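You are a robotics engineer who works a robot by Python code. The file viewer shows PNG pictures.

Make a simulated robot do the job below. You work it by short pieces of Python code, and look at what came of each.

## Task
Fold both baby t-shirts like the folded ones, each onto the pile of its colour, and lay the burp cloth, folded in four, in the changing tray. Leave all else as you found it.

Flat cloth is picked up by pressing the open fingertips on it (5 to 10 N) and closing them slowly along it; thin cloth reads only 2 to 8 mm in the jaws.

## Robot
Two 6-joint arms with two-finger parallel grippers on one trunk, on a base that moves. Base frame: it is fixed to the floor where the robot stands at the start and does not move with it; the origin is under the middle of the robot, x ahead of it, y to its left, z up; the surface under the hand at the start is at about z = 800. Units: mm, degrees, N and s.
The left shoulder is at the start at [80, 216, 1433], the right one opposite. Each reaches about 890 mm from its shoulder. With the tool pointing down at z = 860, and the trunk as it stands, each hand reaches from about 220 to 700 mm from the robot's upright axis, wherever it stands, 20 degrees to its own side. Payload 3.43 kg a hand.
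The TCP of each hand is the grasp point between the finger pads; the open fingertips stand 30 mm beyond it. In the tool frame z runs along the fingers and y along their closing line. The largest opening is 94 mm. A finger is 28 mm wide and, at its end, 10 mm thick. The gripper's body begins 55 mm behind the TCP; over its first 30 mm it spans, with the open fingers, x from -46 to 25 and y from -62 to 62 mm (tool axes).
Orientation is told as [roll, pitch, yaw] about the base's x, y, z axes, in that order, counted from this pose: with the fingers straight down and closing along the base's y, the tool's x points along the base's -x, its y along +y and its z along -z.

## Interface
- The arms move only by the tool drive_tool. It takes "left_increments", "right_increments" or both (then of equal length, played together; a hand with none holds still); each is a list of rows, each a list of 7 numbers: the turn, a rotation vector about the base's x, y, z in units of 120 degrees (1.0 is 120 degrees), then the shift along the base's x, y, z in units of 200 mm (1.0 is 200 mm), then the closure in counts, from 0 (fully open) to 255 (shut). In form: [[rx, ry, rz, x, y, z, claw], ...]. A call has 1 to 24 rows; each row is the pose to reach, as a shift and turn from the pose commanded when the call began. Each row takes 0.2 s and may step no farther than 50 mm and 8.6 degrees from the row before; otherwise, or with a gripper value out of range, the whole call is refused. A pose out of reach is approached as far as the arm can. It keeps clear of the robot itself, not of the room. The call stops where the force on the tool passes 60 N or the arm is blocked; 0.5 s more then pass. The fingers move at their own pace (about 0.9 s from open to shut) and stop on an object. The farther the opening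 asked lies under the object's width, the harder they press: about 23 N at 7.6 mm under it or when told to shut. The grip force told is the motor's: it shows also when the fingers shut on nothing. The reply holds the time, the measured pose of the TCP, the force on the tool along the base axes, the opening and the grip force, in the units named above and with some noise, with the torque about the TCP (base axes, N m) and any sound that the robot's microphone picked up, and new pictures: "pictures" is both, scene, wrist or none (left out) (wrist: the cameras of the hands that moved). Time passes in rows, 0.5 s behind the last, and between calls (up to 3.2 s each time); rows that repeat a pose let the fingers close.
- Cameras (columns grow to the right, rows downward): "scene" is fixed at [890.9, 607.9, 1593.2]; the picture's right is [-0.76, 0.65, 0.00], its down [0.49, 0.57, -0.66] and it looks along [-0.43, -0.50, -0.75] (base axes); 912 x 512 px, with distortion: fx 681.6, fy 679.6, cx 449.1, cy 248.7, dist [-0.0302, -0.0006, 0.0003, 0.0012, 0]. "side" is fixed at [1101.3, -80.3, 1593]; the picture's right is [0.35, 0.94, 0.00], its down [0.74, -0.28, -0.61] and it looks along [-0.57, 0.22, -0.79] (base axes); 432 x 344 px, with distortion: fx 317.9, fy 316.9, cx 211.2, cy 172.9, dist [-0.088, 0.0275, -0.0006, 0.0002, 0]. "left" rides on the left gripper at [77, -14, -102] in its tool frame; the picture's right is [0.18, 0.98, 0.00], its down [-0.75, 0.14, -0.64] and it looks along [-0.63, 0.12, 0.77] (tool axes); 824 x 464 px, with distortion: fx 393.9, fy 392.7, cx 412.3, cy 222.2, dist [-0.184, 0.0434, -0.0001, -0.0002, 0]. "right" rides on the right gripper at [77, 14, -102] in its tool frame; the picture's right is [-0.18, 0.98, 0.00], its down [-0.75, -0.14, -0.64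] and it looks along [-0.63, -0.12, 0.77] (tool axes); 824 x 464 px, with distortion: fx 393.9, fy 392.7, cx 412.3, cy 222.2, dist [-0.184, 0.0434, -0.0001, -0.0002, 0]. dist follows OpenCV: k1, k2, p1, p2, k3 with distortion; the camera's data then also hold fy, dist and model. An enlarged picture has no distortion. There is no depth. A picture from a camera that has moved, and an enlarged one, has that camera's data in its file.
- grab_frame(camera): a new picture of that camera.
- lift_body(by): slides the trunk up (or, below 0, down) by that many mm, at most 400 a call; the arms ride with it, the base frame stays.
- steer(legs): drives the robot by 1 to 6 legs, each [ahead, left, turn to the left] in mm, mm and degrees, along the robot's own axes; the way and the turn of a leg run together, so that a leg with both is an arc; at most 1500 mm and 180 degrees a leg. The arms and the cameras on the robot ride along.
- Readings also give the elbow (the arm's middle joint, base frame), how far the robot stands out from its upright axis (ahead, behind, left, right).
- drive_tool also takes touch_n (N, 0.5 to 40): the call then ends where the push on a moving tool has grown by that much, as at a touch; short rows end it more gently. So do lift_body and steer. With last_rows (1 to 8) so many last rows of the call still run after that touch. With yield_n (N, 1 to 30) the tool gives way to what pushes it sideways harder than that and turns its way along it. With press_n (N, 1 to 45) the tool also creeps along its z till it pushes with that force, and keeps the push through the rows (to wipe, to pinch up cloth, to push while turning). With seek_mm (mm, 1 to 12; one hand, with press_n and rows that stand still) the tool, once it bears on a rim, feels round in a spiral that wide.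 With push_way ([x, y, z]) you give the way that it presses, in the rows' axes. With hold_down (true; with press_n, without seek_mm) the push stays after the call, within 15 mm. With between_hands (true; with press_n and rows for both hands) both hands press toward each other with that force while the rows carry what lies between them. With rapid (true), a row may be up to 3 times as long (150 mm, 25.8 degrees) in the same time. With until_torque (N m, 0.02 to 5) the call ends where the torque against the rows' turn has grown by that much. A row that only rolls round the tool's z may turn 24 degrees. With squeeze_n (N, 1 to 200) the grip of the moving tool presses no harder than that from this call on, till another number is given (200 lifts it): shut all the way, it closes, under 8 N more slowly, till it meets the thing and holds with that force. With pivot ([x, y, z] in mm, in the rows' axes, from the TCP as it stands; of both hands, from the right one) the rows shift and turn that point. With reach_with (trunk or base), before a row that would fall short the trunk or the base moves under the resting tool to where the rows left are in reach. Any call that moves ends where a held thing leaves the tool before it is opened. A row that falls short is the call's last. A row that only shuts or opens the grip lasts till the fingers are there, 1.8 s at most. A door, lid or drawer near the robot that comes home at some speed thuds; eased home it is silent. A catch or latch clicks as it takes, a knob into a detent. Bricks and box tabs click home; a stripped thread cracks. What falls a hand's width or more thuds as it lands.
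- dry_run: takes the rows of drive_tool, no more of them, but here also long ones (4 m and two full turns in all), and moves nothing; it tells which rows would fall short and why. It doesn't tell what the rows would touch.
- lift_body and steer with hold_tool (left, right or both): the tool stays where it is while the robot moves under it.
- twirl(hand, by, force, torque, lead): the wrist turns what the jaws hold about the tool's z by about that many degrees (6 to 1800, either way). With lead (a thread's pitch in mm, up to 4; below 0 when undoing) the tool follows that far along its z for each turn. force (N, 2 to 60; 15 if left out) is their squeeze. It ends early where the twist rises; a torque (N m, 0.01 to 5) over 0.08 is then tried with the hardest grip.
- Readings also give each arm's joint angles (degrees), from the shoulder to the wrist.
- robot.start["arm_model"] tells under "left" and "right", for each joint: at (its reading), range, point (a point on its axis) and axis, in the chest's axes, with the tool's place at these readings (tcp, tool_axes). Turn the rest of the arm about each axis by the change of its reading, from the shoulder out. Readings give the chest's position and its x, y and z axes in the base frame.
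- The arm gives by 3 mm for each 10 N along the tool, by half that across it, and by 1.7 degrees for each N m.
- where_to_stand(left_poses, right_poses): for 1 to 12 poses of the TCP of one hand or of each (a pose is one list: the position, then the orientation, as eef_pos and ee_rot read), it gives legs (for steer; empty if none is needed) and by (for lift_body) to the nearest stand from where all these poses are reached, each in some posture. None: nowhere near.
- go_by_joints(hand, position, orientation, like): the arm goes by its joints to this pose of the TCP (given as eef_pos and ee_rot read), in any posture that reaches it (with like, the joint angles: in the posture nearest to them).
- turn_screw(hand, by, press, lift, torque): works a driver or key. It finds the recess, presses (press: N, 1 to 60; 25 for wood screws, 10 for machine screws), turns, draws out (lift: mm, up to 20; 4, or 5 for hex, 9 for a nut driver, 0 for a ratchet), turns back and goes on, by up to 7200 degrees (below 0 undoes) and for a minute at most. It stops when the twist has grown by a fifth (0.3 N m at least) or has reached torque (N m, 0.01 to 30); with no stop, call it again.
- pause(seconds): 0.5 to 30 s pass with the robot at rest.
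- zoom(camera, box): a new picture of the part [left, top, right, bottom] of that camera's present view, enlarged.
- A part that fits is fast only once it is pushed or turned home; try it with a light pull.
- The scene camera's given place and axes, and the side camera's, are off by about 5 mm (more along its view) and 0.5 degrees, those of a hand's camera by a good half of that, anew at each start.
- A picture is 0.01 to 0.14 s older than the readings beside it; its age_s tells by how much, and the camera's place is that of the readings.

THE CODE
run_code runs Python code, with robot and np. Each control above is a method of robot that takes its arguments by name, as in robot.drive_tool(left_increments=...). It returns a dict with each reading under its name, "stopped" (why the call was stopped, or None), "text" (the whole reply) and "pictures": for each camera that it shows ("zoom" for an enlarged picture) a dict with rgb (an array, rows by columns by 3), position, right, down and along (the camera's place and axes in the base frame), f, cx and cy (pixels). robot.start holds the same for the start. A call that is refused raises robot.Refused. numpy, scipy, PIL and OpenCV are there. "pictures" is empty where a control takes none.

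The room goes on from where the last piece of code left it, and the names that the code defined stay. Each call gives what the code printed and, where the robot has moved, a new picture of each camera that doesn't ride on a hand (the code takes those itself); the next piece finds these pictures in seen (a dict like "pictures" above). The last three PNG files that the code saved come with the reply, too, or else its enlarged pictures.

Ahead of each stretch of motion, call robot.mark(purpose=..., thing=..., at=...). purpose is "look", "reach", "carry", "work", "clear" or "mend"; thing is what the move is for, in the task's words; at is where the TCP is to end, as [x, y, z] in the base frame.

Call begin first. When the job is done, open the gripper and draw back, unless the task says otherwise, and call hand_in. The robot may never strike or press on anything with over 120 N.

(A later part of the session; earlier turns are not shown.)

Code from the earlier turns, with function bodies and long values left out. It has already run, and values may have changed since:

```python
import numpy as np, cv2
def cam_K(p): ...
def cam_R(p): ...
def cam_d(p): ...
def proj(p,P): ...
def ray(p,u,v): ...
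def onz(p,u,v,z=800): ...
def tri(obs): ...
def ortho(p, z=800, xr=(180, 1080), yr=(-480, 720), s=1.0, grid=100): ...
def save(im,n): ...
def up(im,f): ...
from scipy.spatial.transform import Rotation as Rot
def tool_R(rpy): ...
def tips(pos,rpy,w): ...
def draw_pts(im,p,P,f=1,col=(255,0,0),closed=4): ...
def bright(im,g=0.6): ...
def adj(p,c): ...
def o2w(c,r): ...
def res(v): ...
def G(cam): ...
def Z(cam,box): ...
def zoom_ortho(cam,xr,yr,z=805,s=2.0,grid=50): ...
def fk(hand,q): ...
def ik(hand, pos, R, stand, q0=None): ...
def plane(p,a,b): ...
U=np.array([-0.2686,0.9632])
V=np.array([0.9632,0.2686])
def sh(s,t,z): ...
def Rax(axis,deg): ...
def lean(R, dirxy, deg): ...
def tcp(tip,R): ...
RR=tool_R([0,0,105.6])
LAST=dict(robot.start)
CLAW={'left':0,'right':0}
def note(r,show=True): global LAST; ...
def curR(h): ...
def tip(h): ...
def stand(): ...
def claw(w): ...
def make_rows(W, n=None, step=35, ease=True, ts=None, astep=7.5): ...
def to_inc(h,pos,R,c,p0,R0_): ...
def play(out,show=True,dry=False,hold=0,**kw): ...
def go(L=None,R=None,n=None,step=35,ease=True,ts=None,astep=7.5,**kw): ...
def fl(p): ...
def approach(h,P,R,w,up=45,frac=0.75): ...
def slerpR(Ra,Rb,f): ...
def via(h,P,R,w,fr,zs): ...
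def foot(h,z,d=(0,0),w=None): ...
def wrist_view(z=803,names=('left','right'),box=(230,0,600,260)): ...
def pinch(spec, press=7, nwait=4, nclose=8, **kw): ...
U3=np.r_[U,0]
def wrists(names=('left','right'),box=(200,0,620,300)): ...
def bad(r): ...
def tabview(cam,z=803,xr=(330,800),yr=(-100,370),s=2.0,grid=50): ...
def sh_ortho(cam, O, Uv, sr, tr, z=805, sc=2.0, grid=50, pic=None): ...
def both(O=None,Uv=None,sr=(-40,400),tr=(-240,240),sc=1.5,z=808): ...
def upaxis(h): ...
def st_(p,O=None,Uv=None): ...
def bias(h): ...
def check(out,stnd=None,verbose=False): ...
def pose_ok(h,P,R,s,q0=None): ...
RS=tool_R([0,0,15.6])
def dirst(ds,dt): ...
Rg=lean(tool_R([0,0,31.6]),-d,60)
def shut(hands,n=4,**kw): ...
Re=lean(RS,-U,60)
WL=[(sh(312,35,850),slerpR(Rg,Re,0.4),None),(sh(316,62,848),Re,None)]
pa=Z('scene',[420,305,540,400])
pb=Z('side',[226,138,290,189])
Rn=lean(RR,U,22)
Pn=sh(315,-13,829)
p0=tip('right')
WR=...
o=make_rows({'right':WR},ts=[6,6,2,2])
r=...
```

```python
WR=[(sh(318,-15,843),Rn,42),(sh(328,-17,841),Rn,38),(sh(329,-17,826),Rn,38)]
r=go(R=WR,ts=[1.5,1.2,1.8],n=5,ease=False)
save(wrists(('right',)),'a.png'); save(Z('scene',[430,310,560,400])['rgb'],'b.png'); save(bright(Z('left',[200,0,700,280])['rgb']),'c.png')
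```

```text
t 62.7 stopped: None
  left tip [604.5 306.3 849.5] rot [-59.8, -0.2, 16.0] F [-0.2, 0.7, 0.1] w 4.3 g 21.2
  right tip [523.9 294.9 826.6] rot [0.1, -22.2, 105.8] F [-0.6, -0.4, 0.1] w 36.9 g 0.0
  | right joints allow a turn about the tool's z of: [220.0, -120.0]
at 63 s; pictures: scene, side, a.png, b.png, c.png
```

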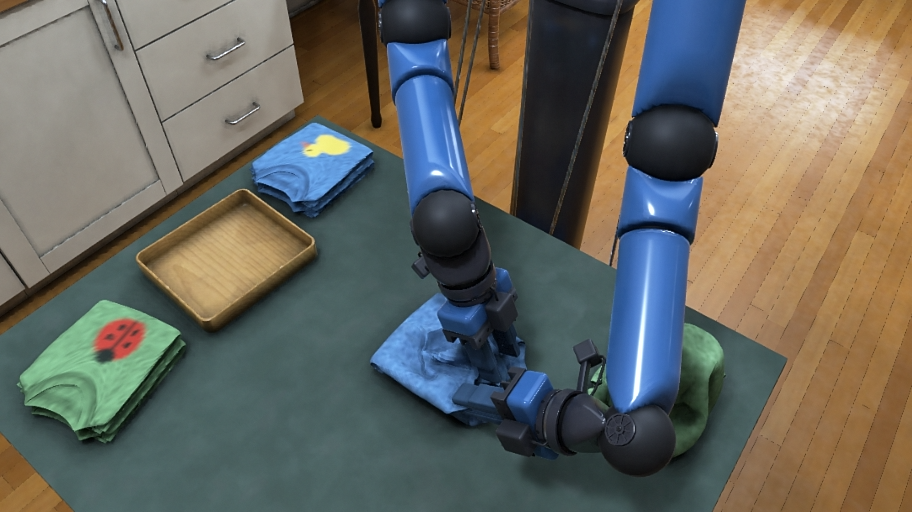

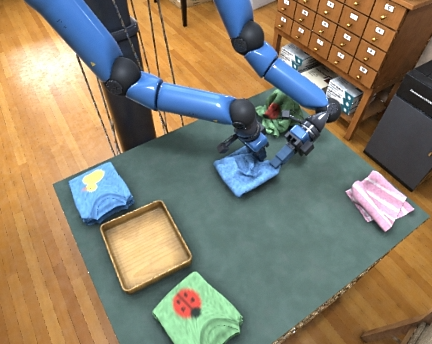

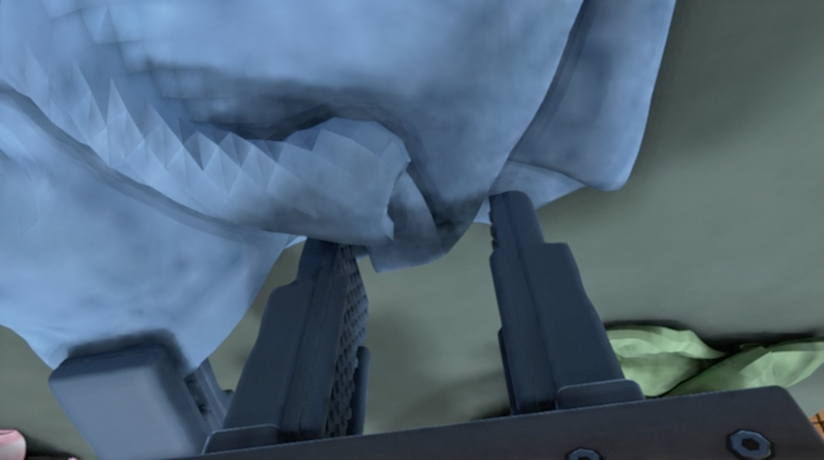

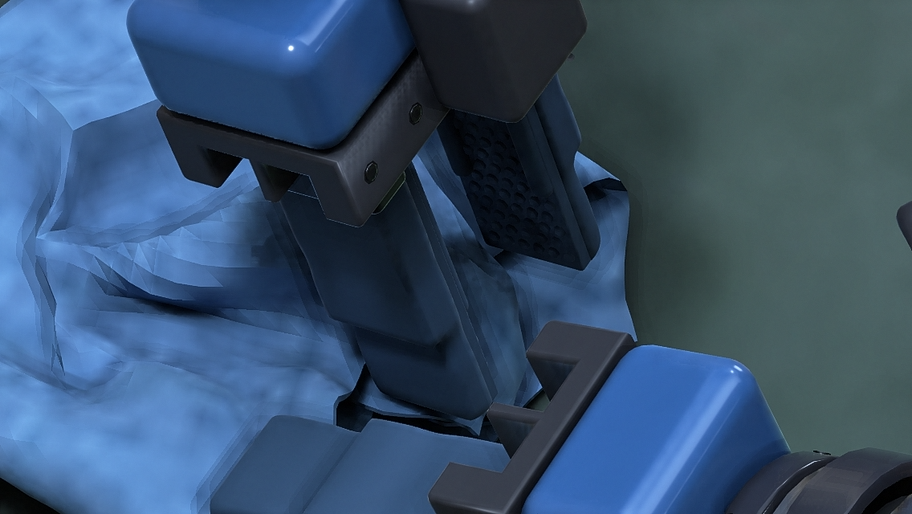

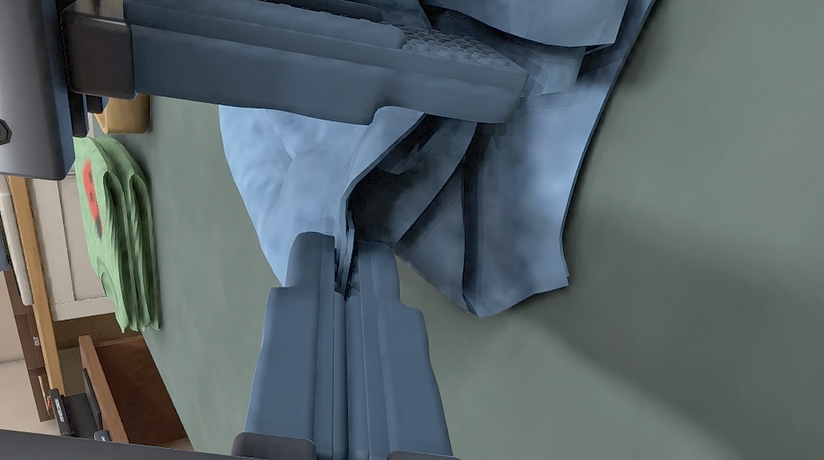

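```python
r=go(R=[(sh(328,-21,826),None,0),(sh(328,-23,826),None,0)],ts=[3,2],n=5,ease=False)
if LAST['right_gripper_width']>1.5:
    Rn2=lean(lean(RR,U,15),V,22)
    r=go(R=[(sh(330,-42,850),slerpR(Rn,Rn2,0.4),None),(sh(331,-72,852),Rn2,None)],step=11)
pa=Z('scene',[350,270,560,430]); pb=Z('side',[200,128,290,202])
save(bright(pa['rgb'],0.8),'a.png'); save(up(pb['rgb'],2),'b.png'); save(np.vstack([bright(G(h)['rgb'],0.6) for h in ('left','right')]),'c.png')
```

```text
t 70.1 stopped: None
  left tip [604.6 306.4 849.4] rot [-59.8, -0.2, 16.0] F [-0.5, -0.1, -0.8] w 4.3 g 21.3
  right tip [521.  295.2 824. ] rot [0.2, -22.2, 105.8] F [1.0, -0.5, -0.2] w 3.6 g 3.0
  | right joints allow a turn about the tool's z of: [220.0, -120.0]
t 72.7 stopped: None
  left tip [604.6 306.4 849.4] rot [-59.8, -0.2, 16.0] F [0.1, -0.7, -0.6] w 4.3 g 21.7
  right tip [479.2 284.8 854.4] rot [-19.6, -15.3, 110.2] F [0.1, 0.2, -0.1] w 3.2 g 2.1
  | right hand out of reach, approached as far as the arm can: row 7 (row 7: the arm would meet the robot's body; short by 4.0 mm and 1.0 degrees) | right joints allow a turn about the tool's z of: [200.0, -130.0]
at 73 s; pictures: scene, side, a.png, b.png, c.png
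```

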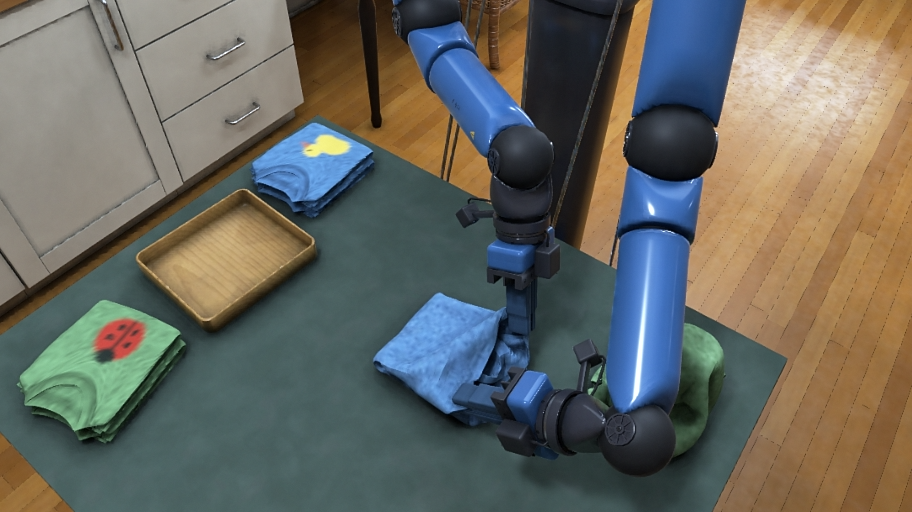

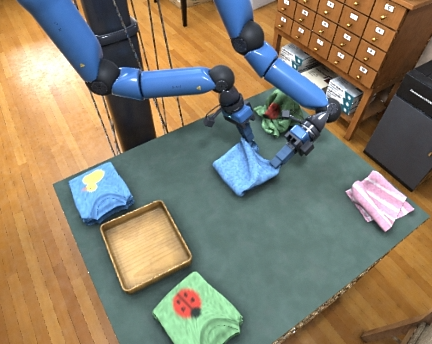

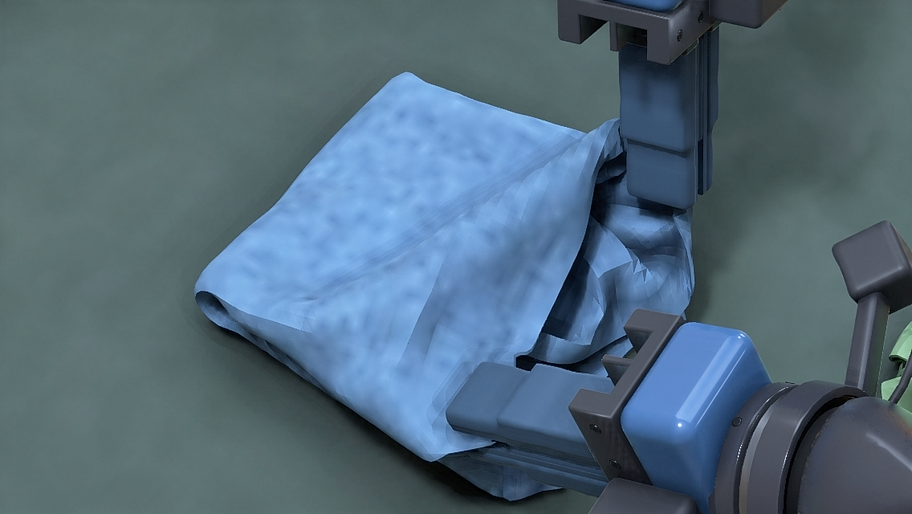

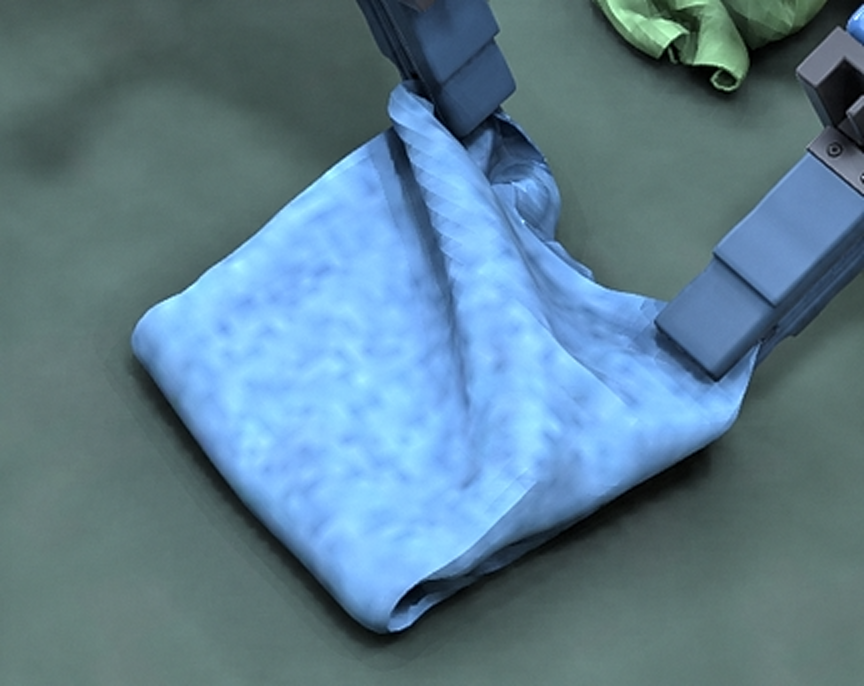

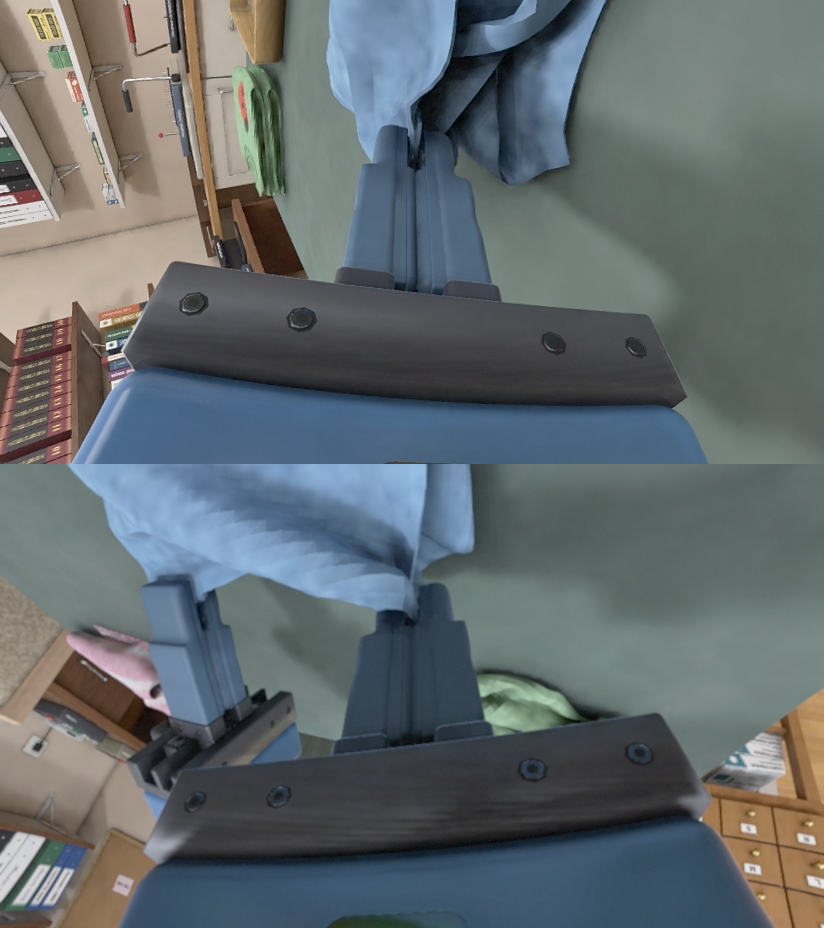

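```python
Rn3=lean(lean(RR,U,8),V,6)
WR=[(sh(332,-76,850),slerpR(curR('right'),Rn3,0.6),None),(sh(334,-92,842),Rn3,None)]
r=go(R=WR,step=10,astep=5,dry=True)
if 'short' not in r['text']:
    r=go(R=WR,step=10,astep=5)
    pa=Z('scene',[350,270,560,430]); pb=Z('side',[200,128,290,202])
    save(bright(pa['rgb'],0.8),'a.png'); save(up(pb['rgb'],2),'b.png'); save(both(sr=(150,400),tr=(-120,120),sc=2.5,z=835),'c.png')
```

```text
dry 6 rows: every row is in reach
t 74.5 stopped: None
  left tip [604.5 306.5 849.4] rot [-59.9, -0.2, 15.9] F [-0.2, -0.5, -0.6] w 4.3 g 22.2
  right tip [451.6 280.3 841.5] rot [-6.1, -7.8, 106.6] F [0.2, 0.8, -0.1] w 3.2 g 2.6
  | right joints allow a turn about the tool's z of: [200.0, -130.0]
at 75 s; pictures: scene, side, a.png, b.png, c.png
```

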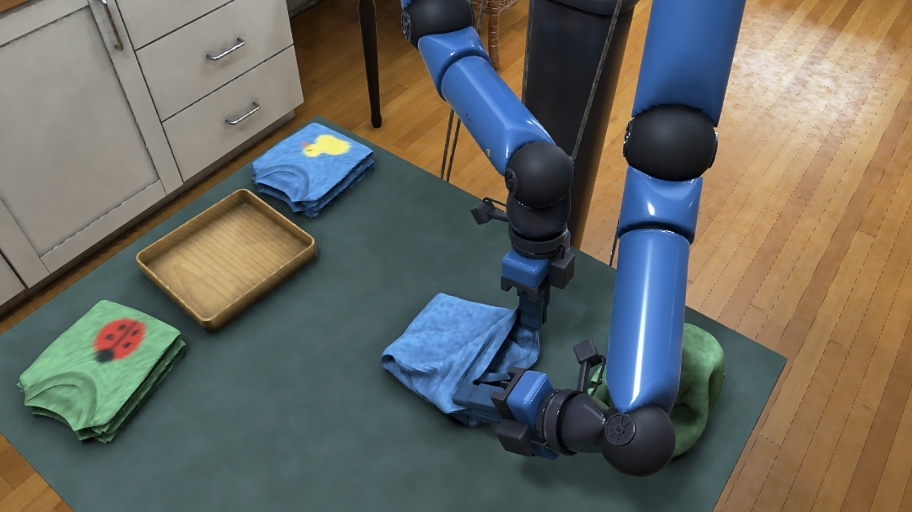

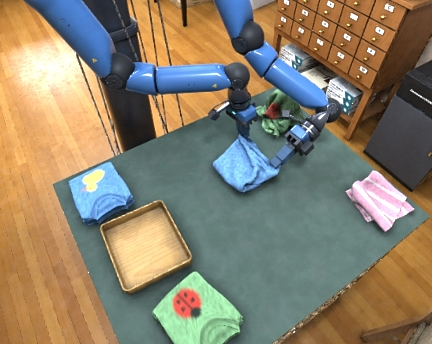

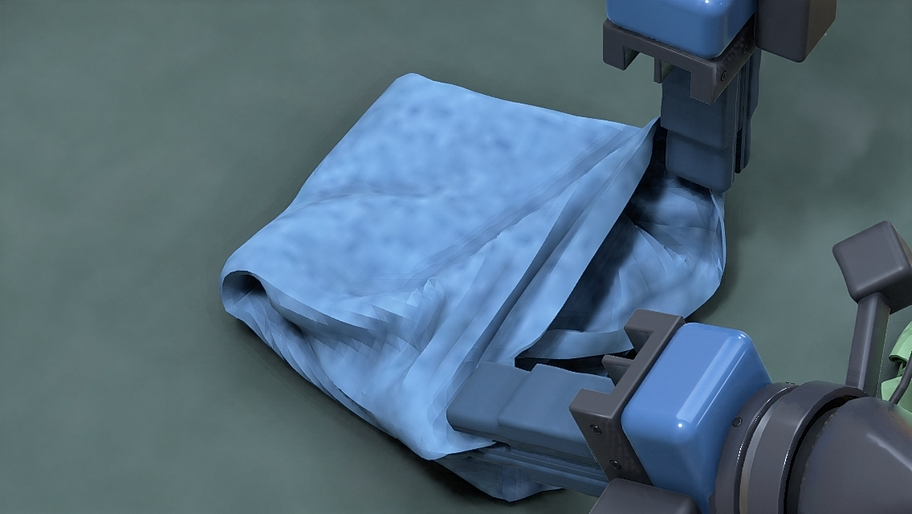

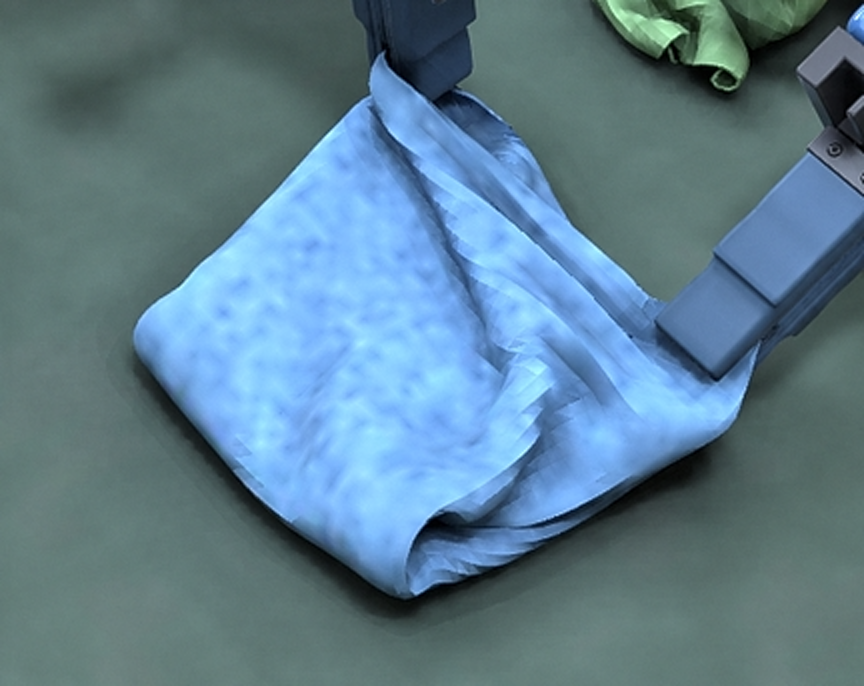

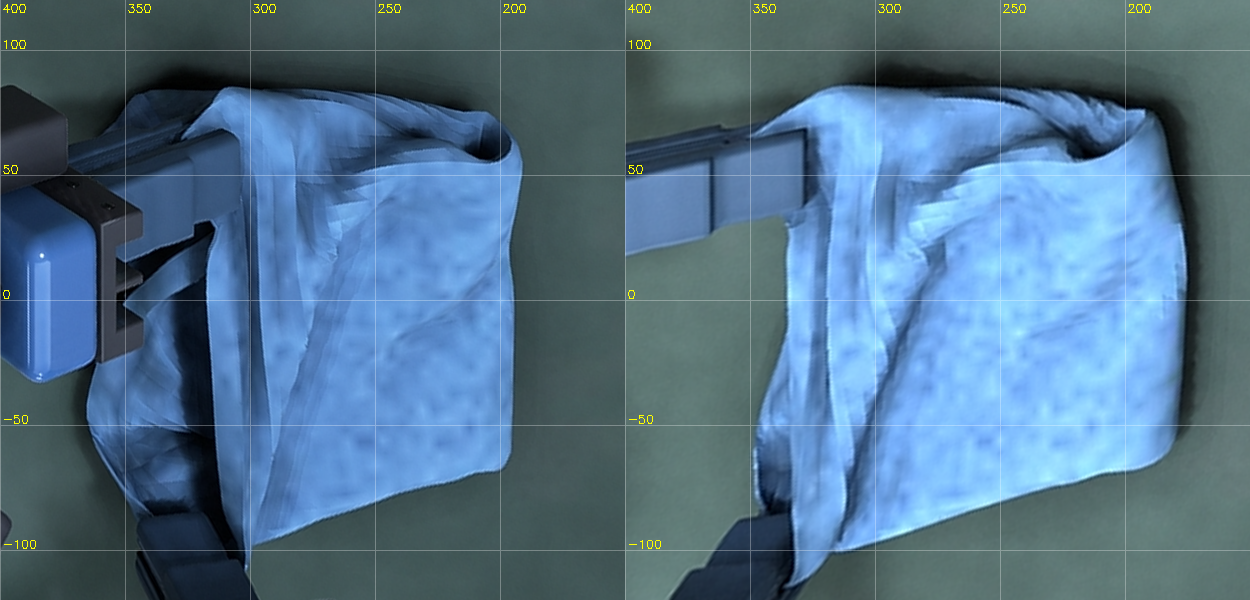

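```python
Rn4=lean(lean(RR,U,8),V,8)
WR=[(sh(334,-80,843),Rn4,None),(sh(335,-68,834),Rn4,None),(sh(335,-72,835),None,12),(sh(336,-76,838),None,24),(sh(338,-80,862),None,28),(sh(300,-85,900),lean(RR,U,4),36),(sh(200,-70,915),Rax([0,0,1],-30)@RR,50)]
kw=dict(ts=[2,2,2,1.5,2,2,4.2],n=16,ease=False)
r=go(R=WR,dry=True,**kw)
if 'short' not in r['text']:
    r=go(R=WR,**kw)
    pa=Z('scene',[350,270,560,430]); pb=Z('side',[200,128,290,202])
    save(bright(pa['rgb'],0.8),'a.png'); save(up(pb['rgb'],2),'b.png'); save(np.vstack([bright(G(h)['rgb'],0.6) for h in ('left','right')]),'c.png')
```

```text
dry 16 rows: every row is in reach
t 77.7 stopped: None
  left tip [604.6 306.4 849.4] rot [-59.8, -0.2, 16.0] F [-0.5, 0.0, -0.2] w 4.3 g 21.7
  right tip [463.3 286.6 842.2] rot [-8.0, -8.0, 106.7] F [0.4, 0.3, -0.6] w 29.2 g 0.1
  | right hand out of reach, approached as far as the arm can: row 9 (row 9: the arm would meet the robot's body; short by 9.0 mm and 0.0 degrees) | right joints allow a turn about the tool's z of: [200.0, -130.0]
at 78 s; pictures: scene, side, a.png, b.png, c.png
```

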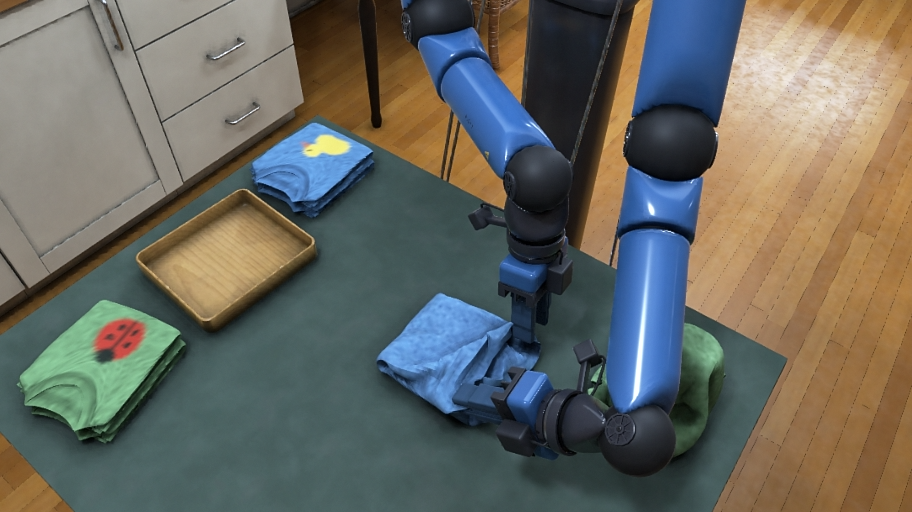

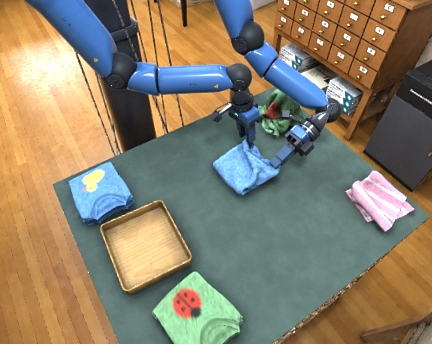

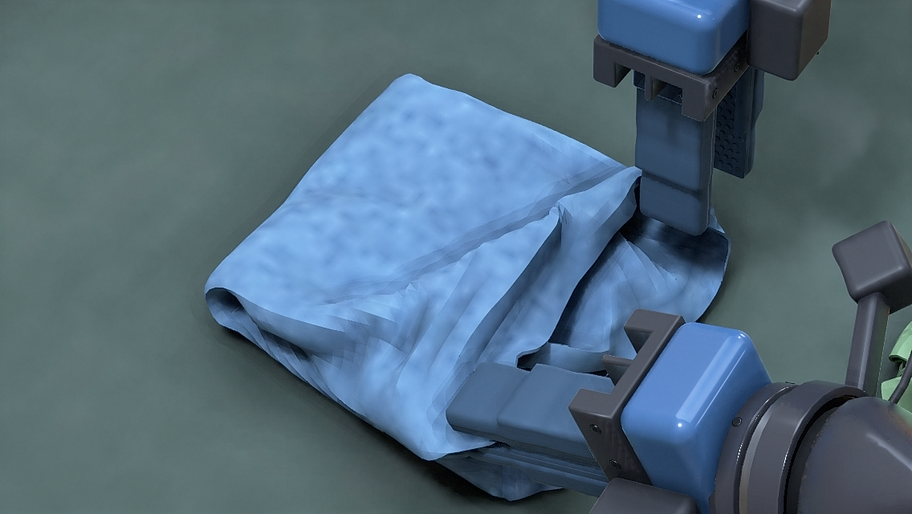

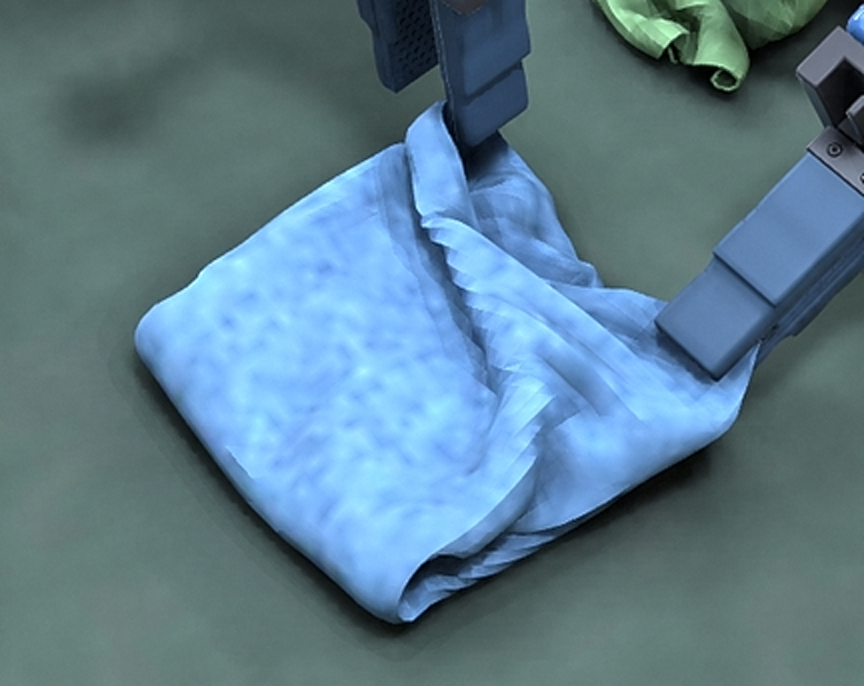

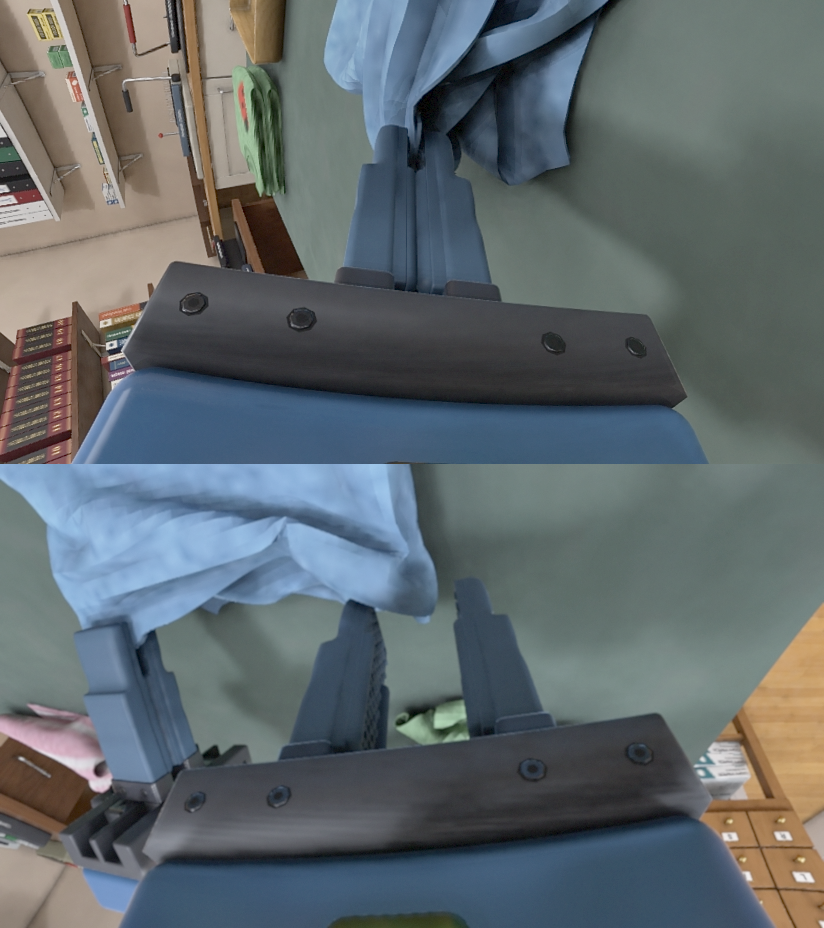

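```python
CLAW['right']=claw(29)
Rn5=lean(lean(RR,U,8),-V,3)
WR=[(sh(340,-78,848),lean(lean(RR,U,8),V,2),None),(sh(338,-74,872),Rn5,None),(sh(270,-50,900),lean(RR,U,4),36),(sh(130,-30,900),Rax([0,0,1],-45)@RR,50)]
kw=dict(ts=[1.5,1.5,2.4,6],n=12,ease=False)
r=go(R=WR,dry=True,**kw)
if 'short' not in r['text']:
    r=go(R=WR,**kw)
    pa=Z('scene',[350,270,560,430]); pb=Z('side',[200,128,290,202])
    save(bright(pa['rgb'],0.8),'a.png'); save(up(pb['rgb'],2),'b.png'); save(both(sr=(150,400),tr=(-120,120),sc=2.5,z=830),'c.png')
```

```text
dry 12 rows: every row is in reach
t 80.6 stopped: None
  left tip [604.6 306.5 849.4] rot [-59.8, -0.2, 16.0] F [0.9, -0.2, 0.4] w 4.3 g 21.7
  right tip [566.4 102.2 900.3] rot [-0.1, 0.0, 60.5] F [0.7, -0.6, 0.4] w 50.2 g 0.1
  | right joints allow a turn about the tool's z of: [180.0, -150.0]
at 81 s; pictures: scene, side, a.png, b.png, c.png
```

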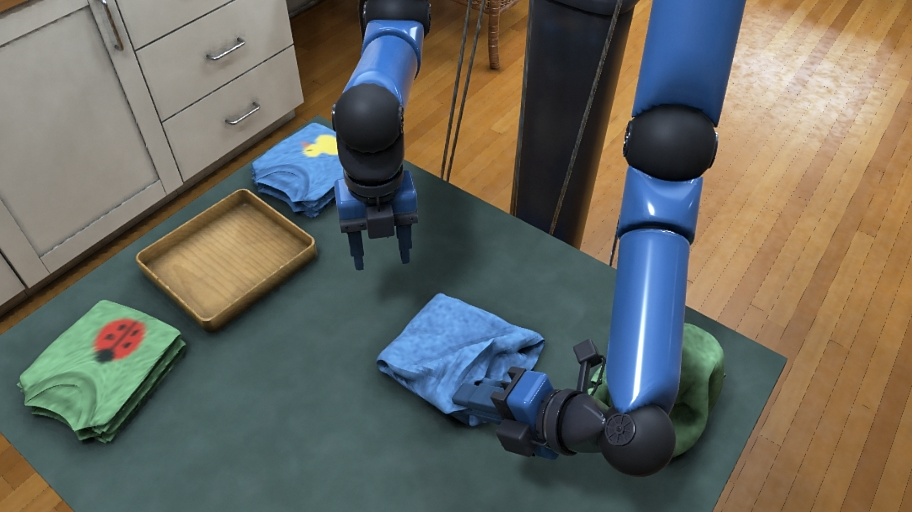

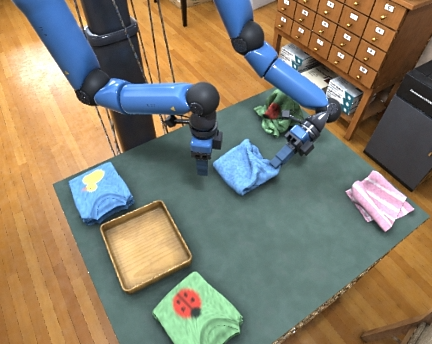

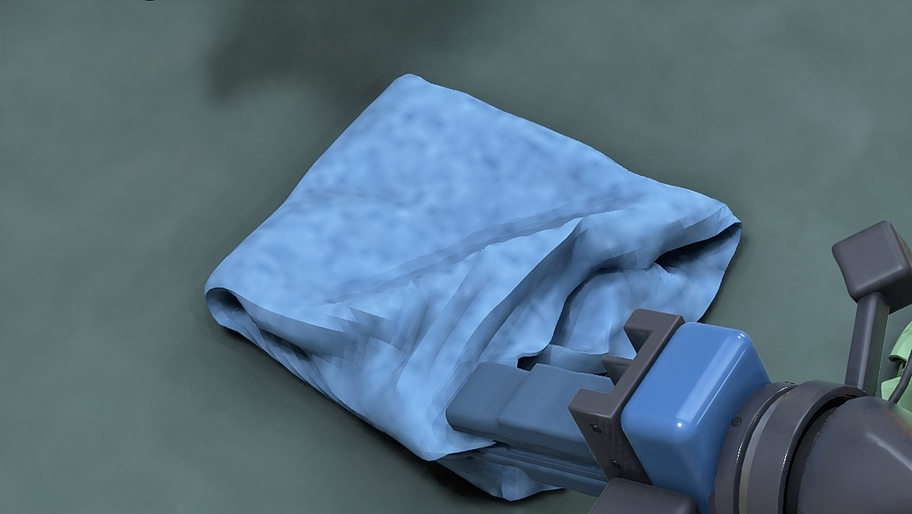

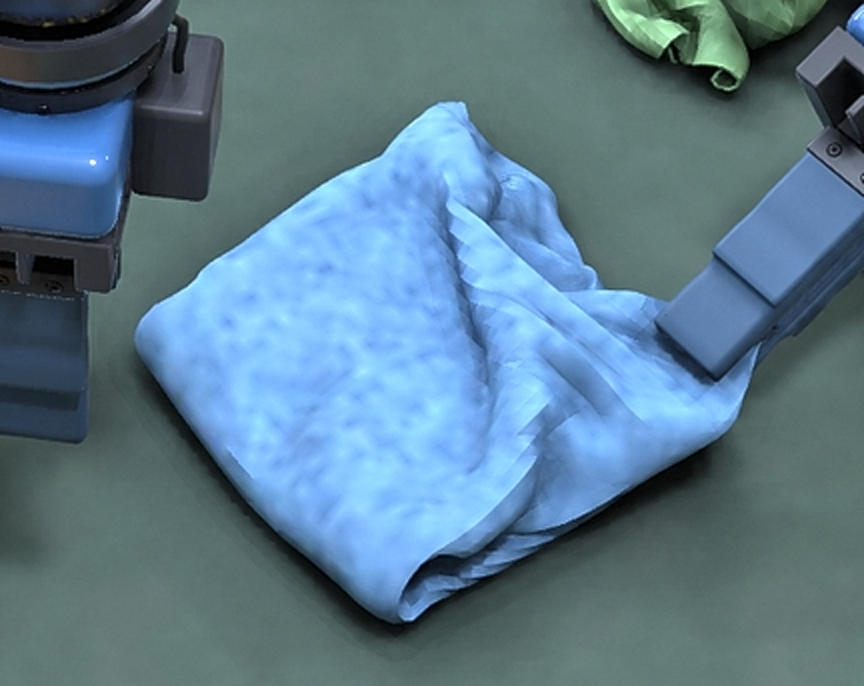

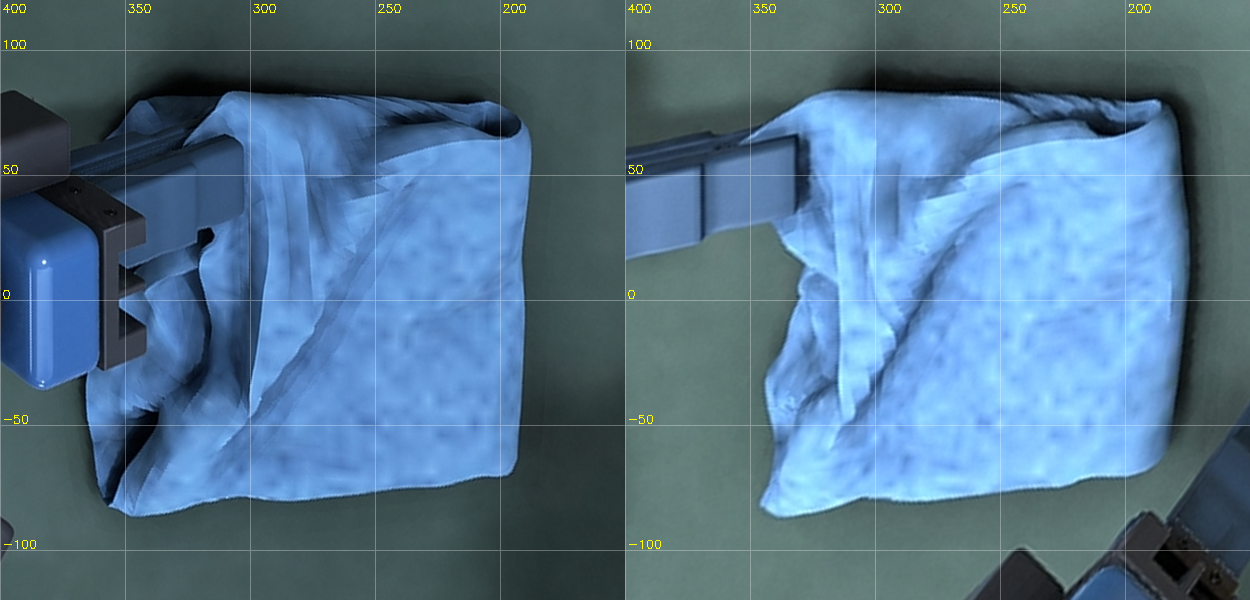

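```python
Re2=lean(RS,-U,62)
r=go(L=[(sh(326,60,846),Re2,None),(sh(333,57,836),Re2,None)],ts=[2,2],n=4,ease=False)
pa=Z('scene',[350,270,560,430]); pb=Z('side',[200,128,290,202])
save(bright(pa['rgb'],0.8),'a.png'); save(up(pb['rgb'],2),'b.png'); save(both(sr=(150,400),tr=(-120,120),sc=2.5,z=830),'c.png')
```

```text
t 81.8 stopped: None
  left tip [596.8 321.5 836.3] rot [-62.1, 0.0, 15.5] F [0.2, -0.1, 0.1] w 4.3 g 21.8
  right tip [566.4 102.3 900.2] rot [-0.1, 0.0, 60.6] F [-0.4, 0.2, -0.2] w 50.2 g 0.0
  | left joints allow a turn about the tool's z of: [130.0, -200.0]
at 82 s; pictures: scene, side, a.png, b.png, c.png
```

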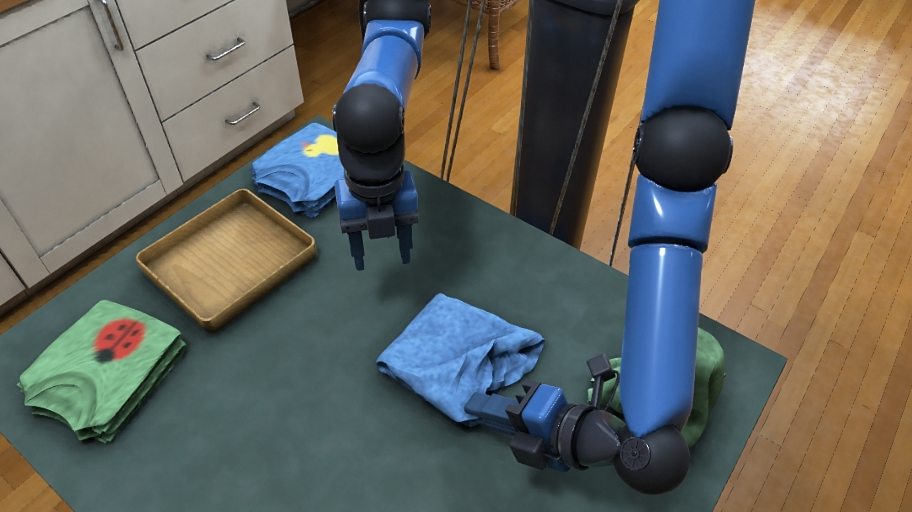

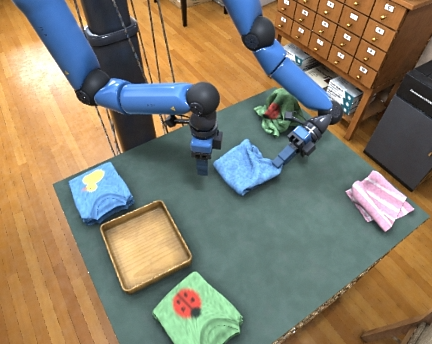

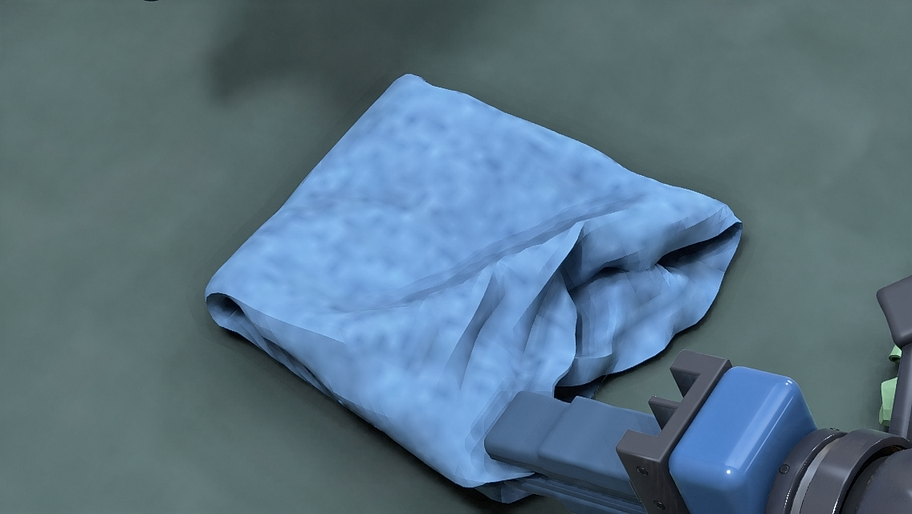

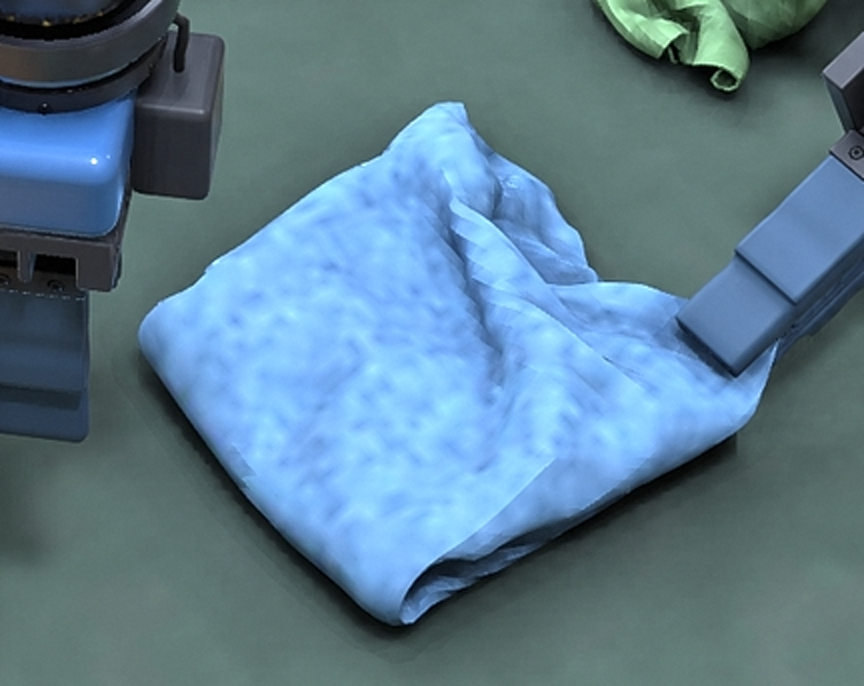

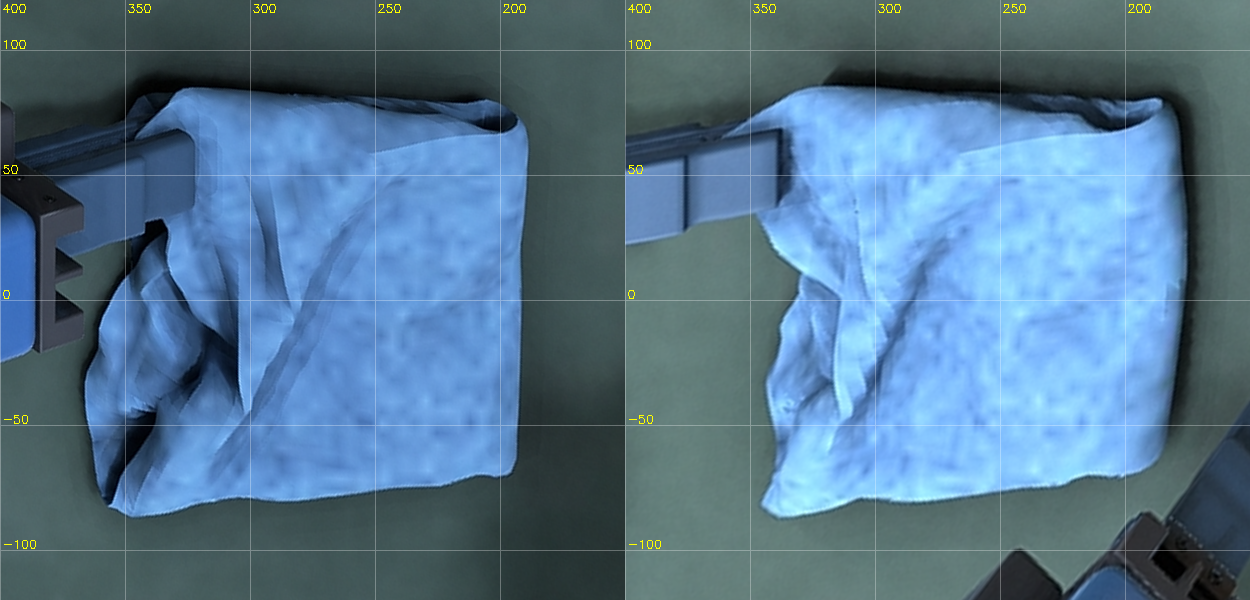

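```python
p=tip('left'); y=upaxis('left')
WL=[(p+5*y+2*U3,None,16),(p+5*y+28*U3,None,20),(sh(385,30,858),lean(RS,-U,52),30)]
kw=dict(ts=[3,2,2.4],n=8,ease=False)
r=go(L=WL,**kw)
pa=Z('scene',[350,270,560,430]); pb=Z('side',[200,128,290,202]); pc=Z('left',[200,0,560,240])
save(bright(pa['rgb'],0.8),'a.png'); save(up(pb['rgb'],2),'b.png'); save(bright(pc['rgb']),'c.png')
```

```text
t 83.9 stopped: None
  left tip [553.8 359.3 857.7] rot [-51.9, 0.0, 15.7] F [1.0, 0.6, -0.1] w 30.2 g 0.0
  right tip [566.4 101.1 899.7] rot [-0.2, 0.0, 60.6] F [0.2, 0.4, -0.3] w 50.2 g 0.0
  | left joints allow a turn about the tool's z of: [140.0, -200.0]
at 84 s; pictures: scene, side, a.png, b.png, c.png
```

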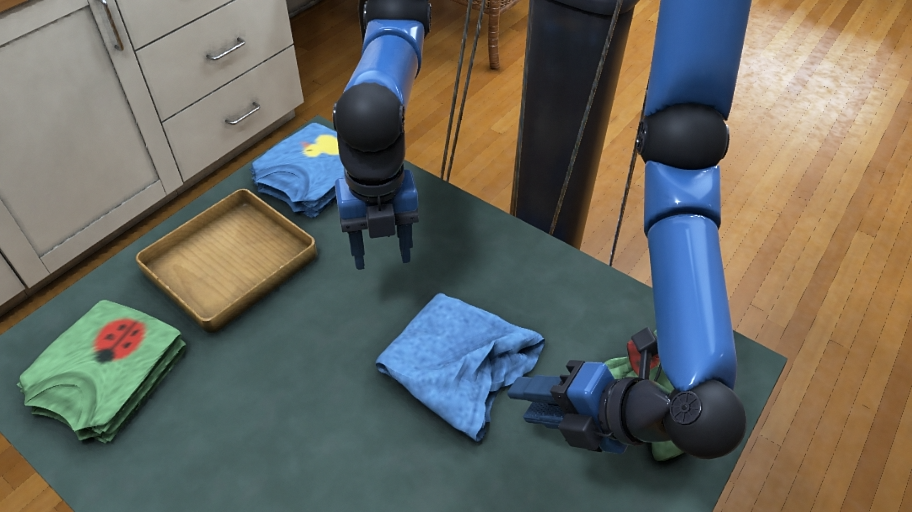

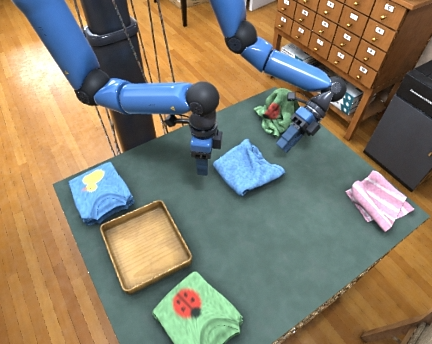

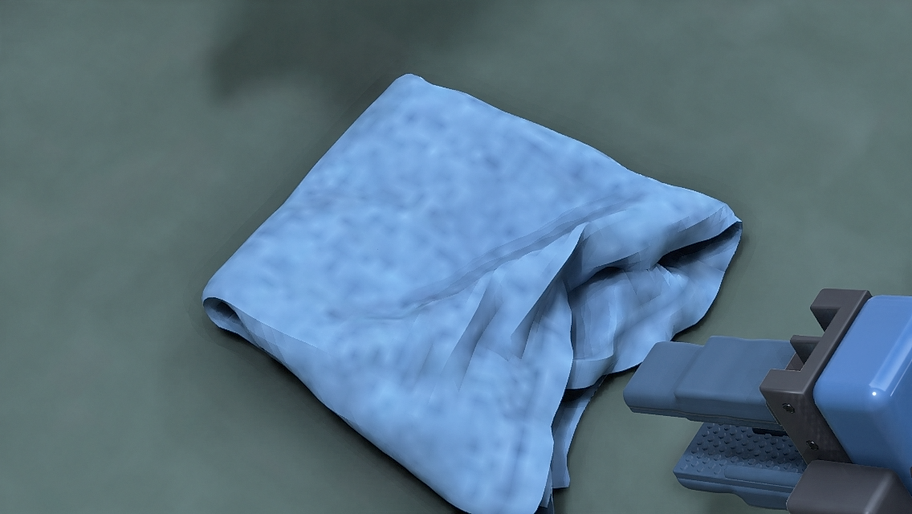

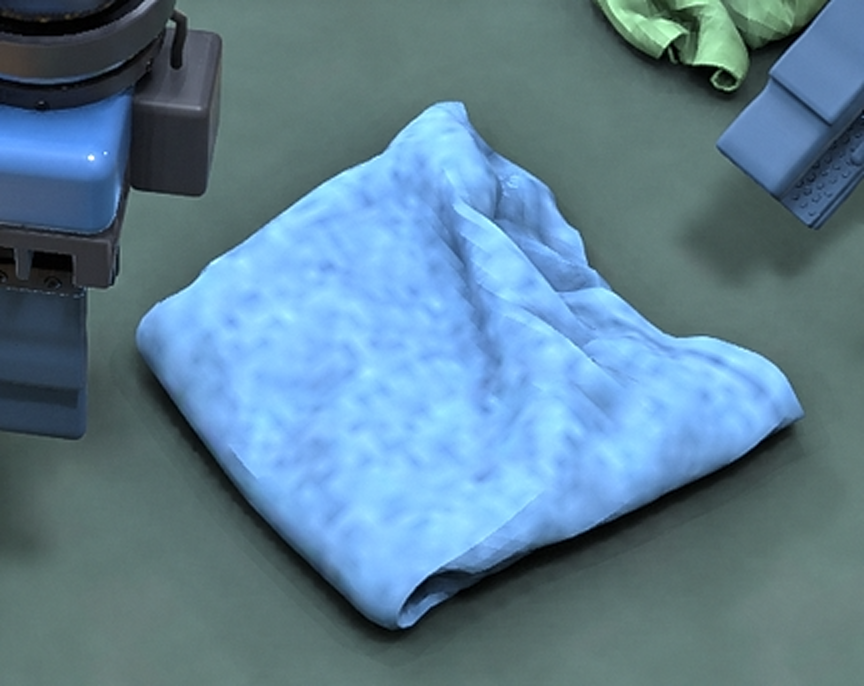

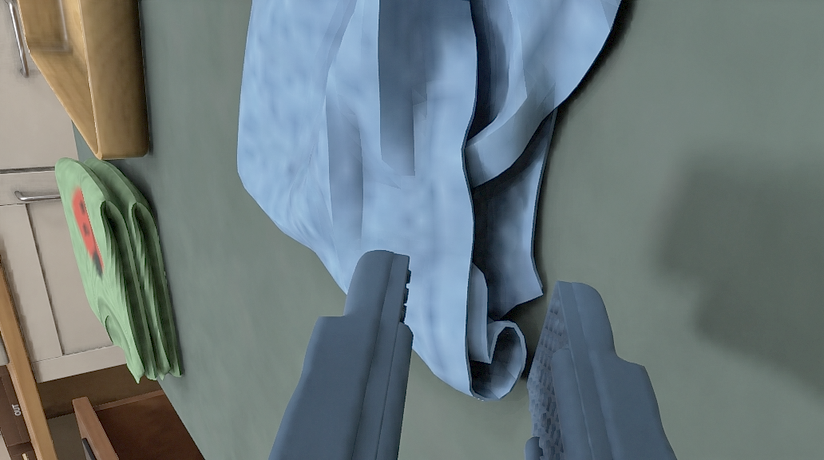

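```python
save(both(sr=(150,400),tr=(-120,130),sc=2.5,z=820),'c.png')
pa3=Z('scene',[350,280,560,450])
for nm,a,b in (('ridge tip',(583,226),(455,200)),('near corner',(738,221),(463,103)),('fold near',(410,75),(140,335)),('fold far',(204,296),(405,610))):
    X,e=tri([(pa,*a),(pb,b[0]/2-0.25,b[1]/2-0.25)]); print(nm,st_(X).round(1),X[2].round(1),np.round(e,1))
pc=Z('left',[200,-0,620,300]); save(bright(G('right')['rgb']),'b.png'); save(bright(pa3['rgb']),'a.png')
```

```text
ridge tip [306.  -38.6] 840.1 [1.4 1.4]
near corner [353.6 -88.7] 819.0 [0.3 0.3]
fold near [193.7 -72.7] 819.1 [2.6 2.6]
fold far [190.8  72.8] 826.2 [1.5 1.5]
at 84 s; pictures: c.png, b.png, a.png
```

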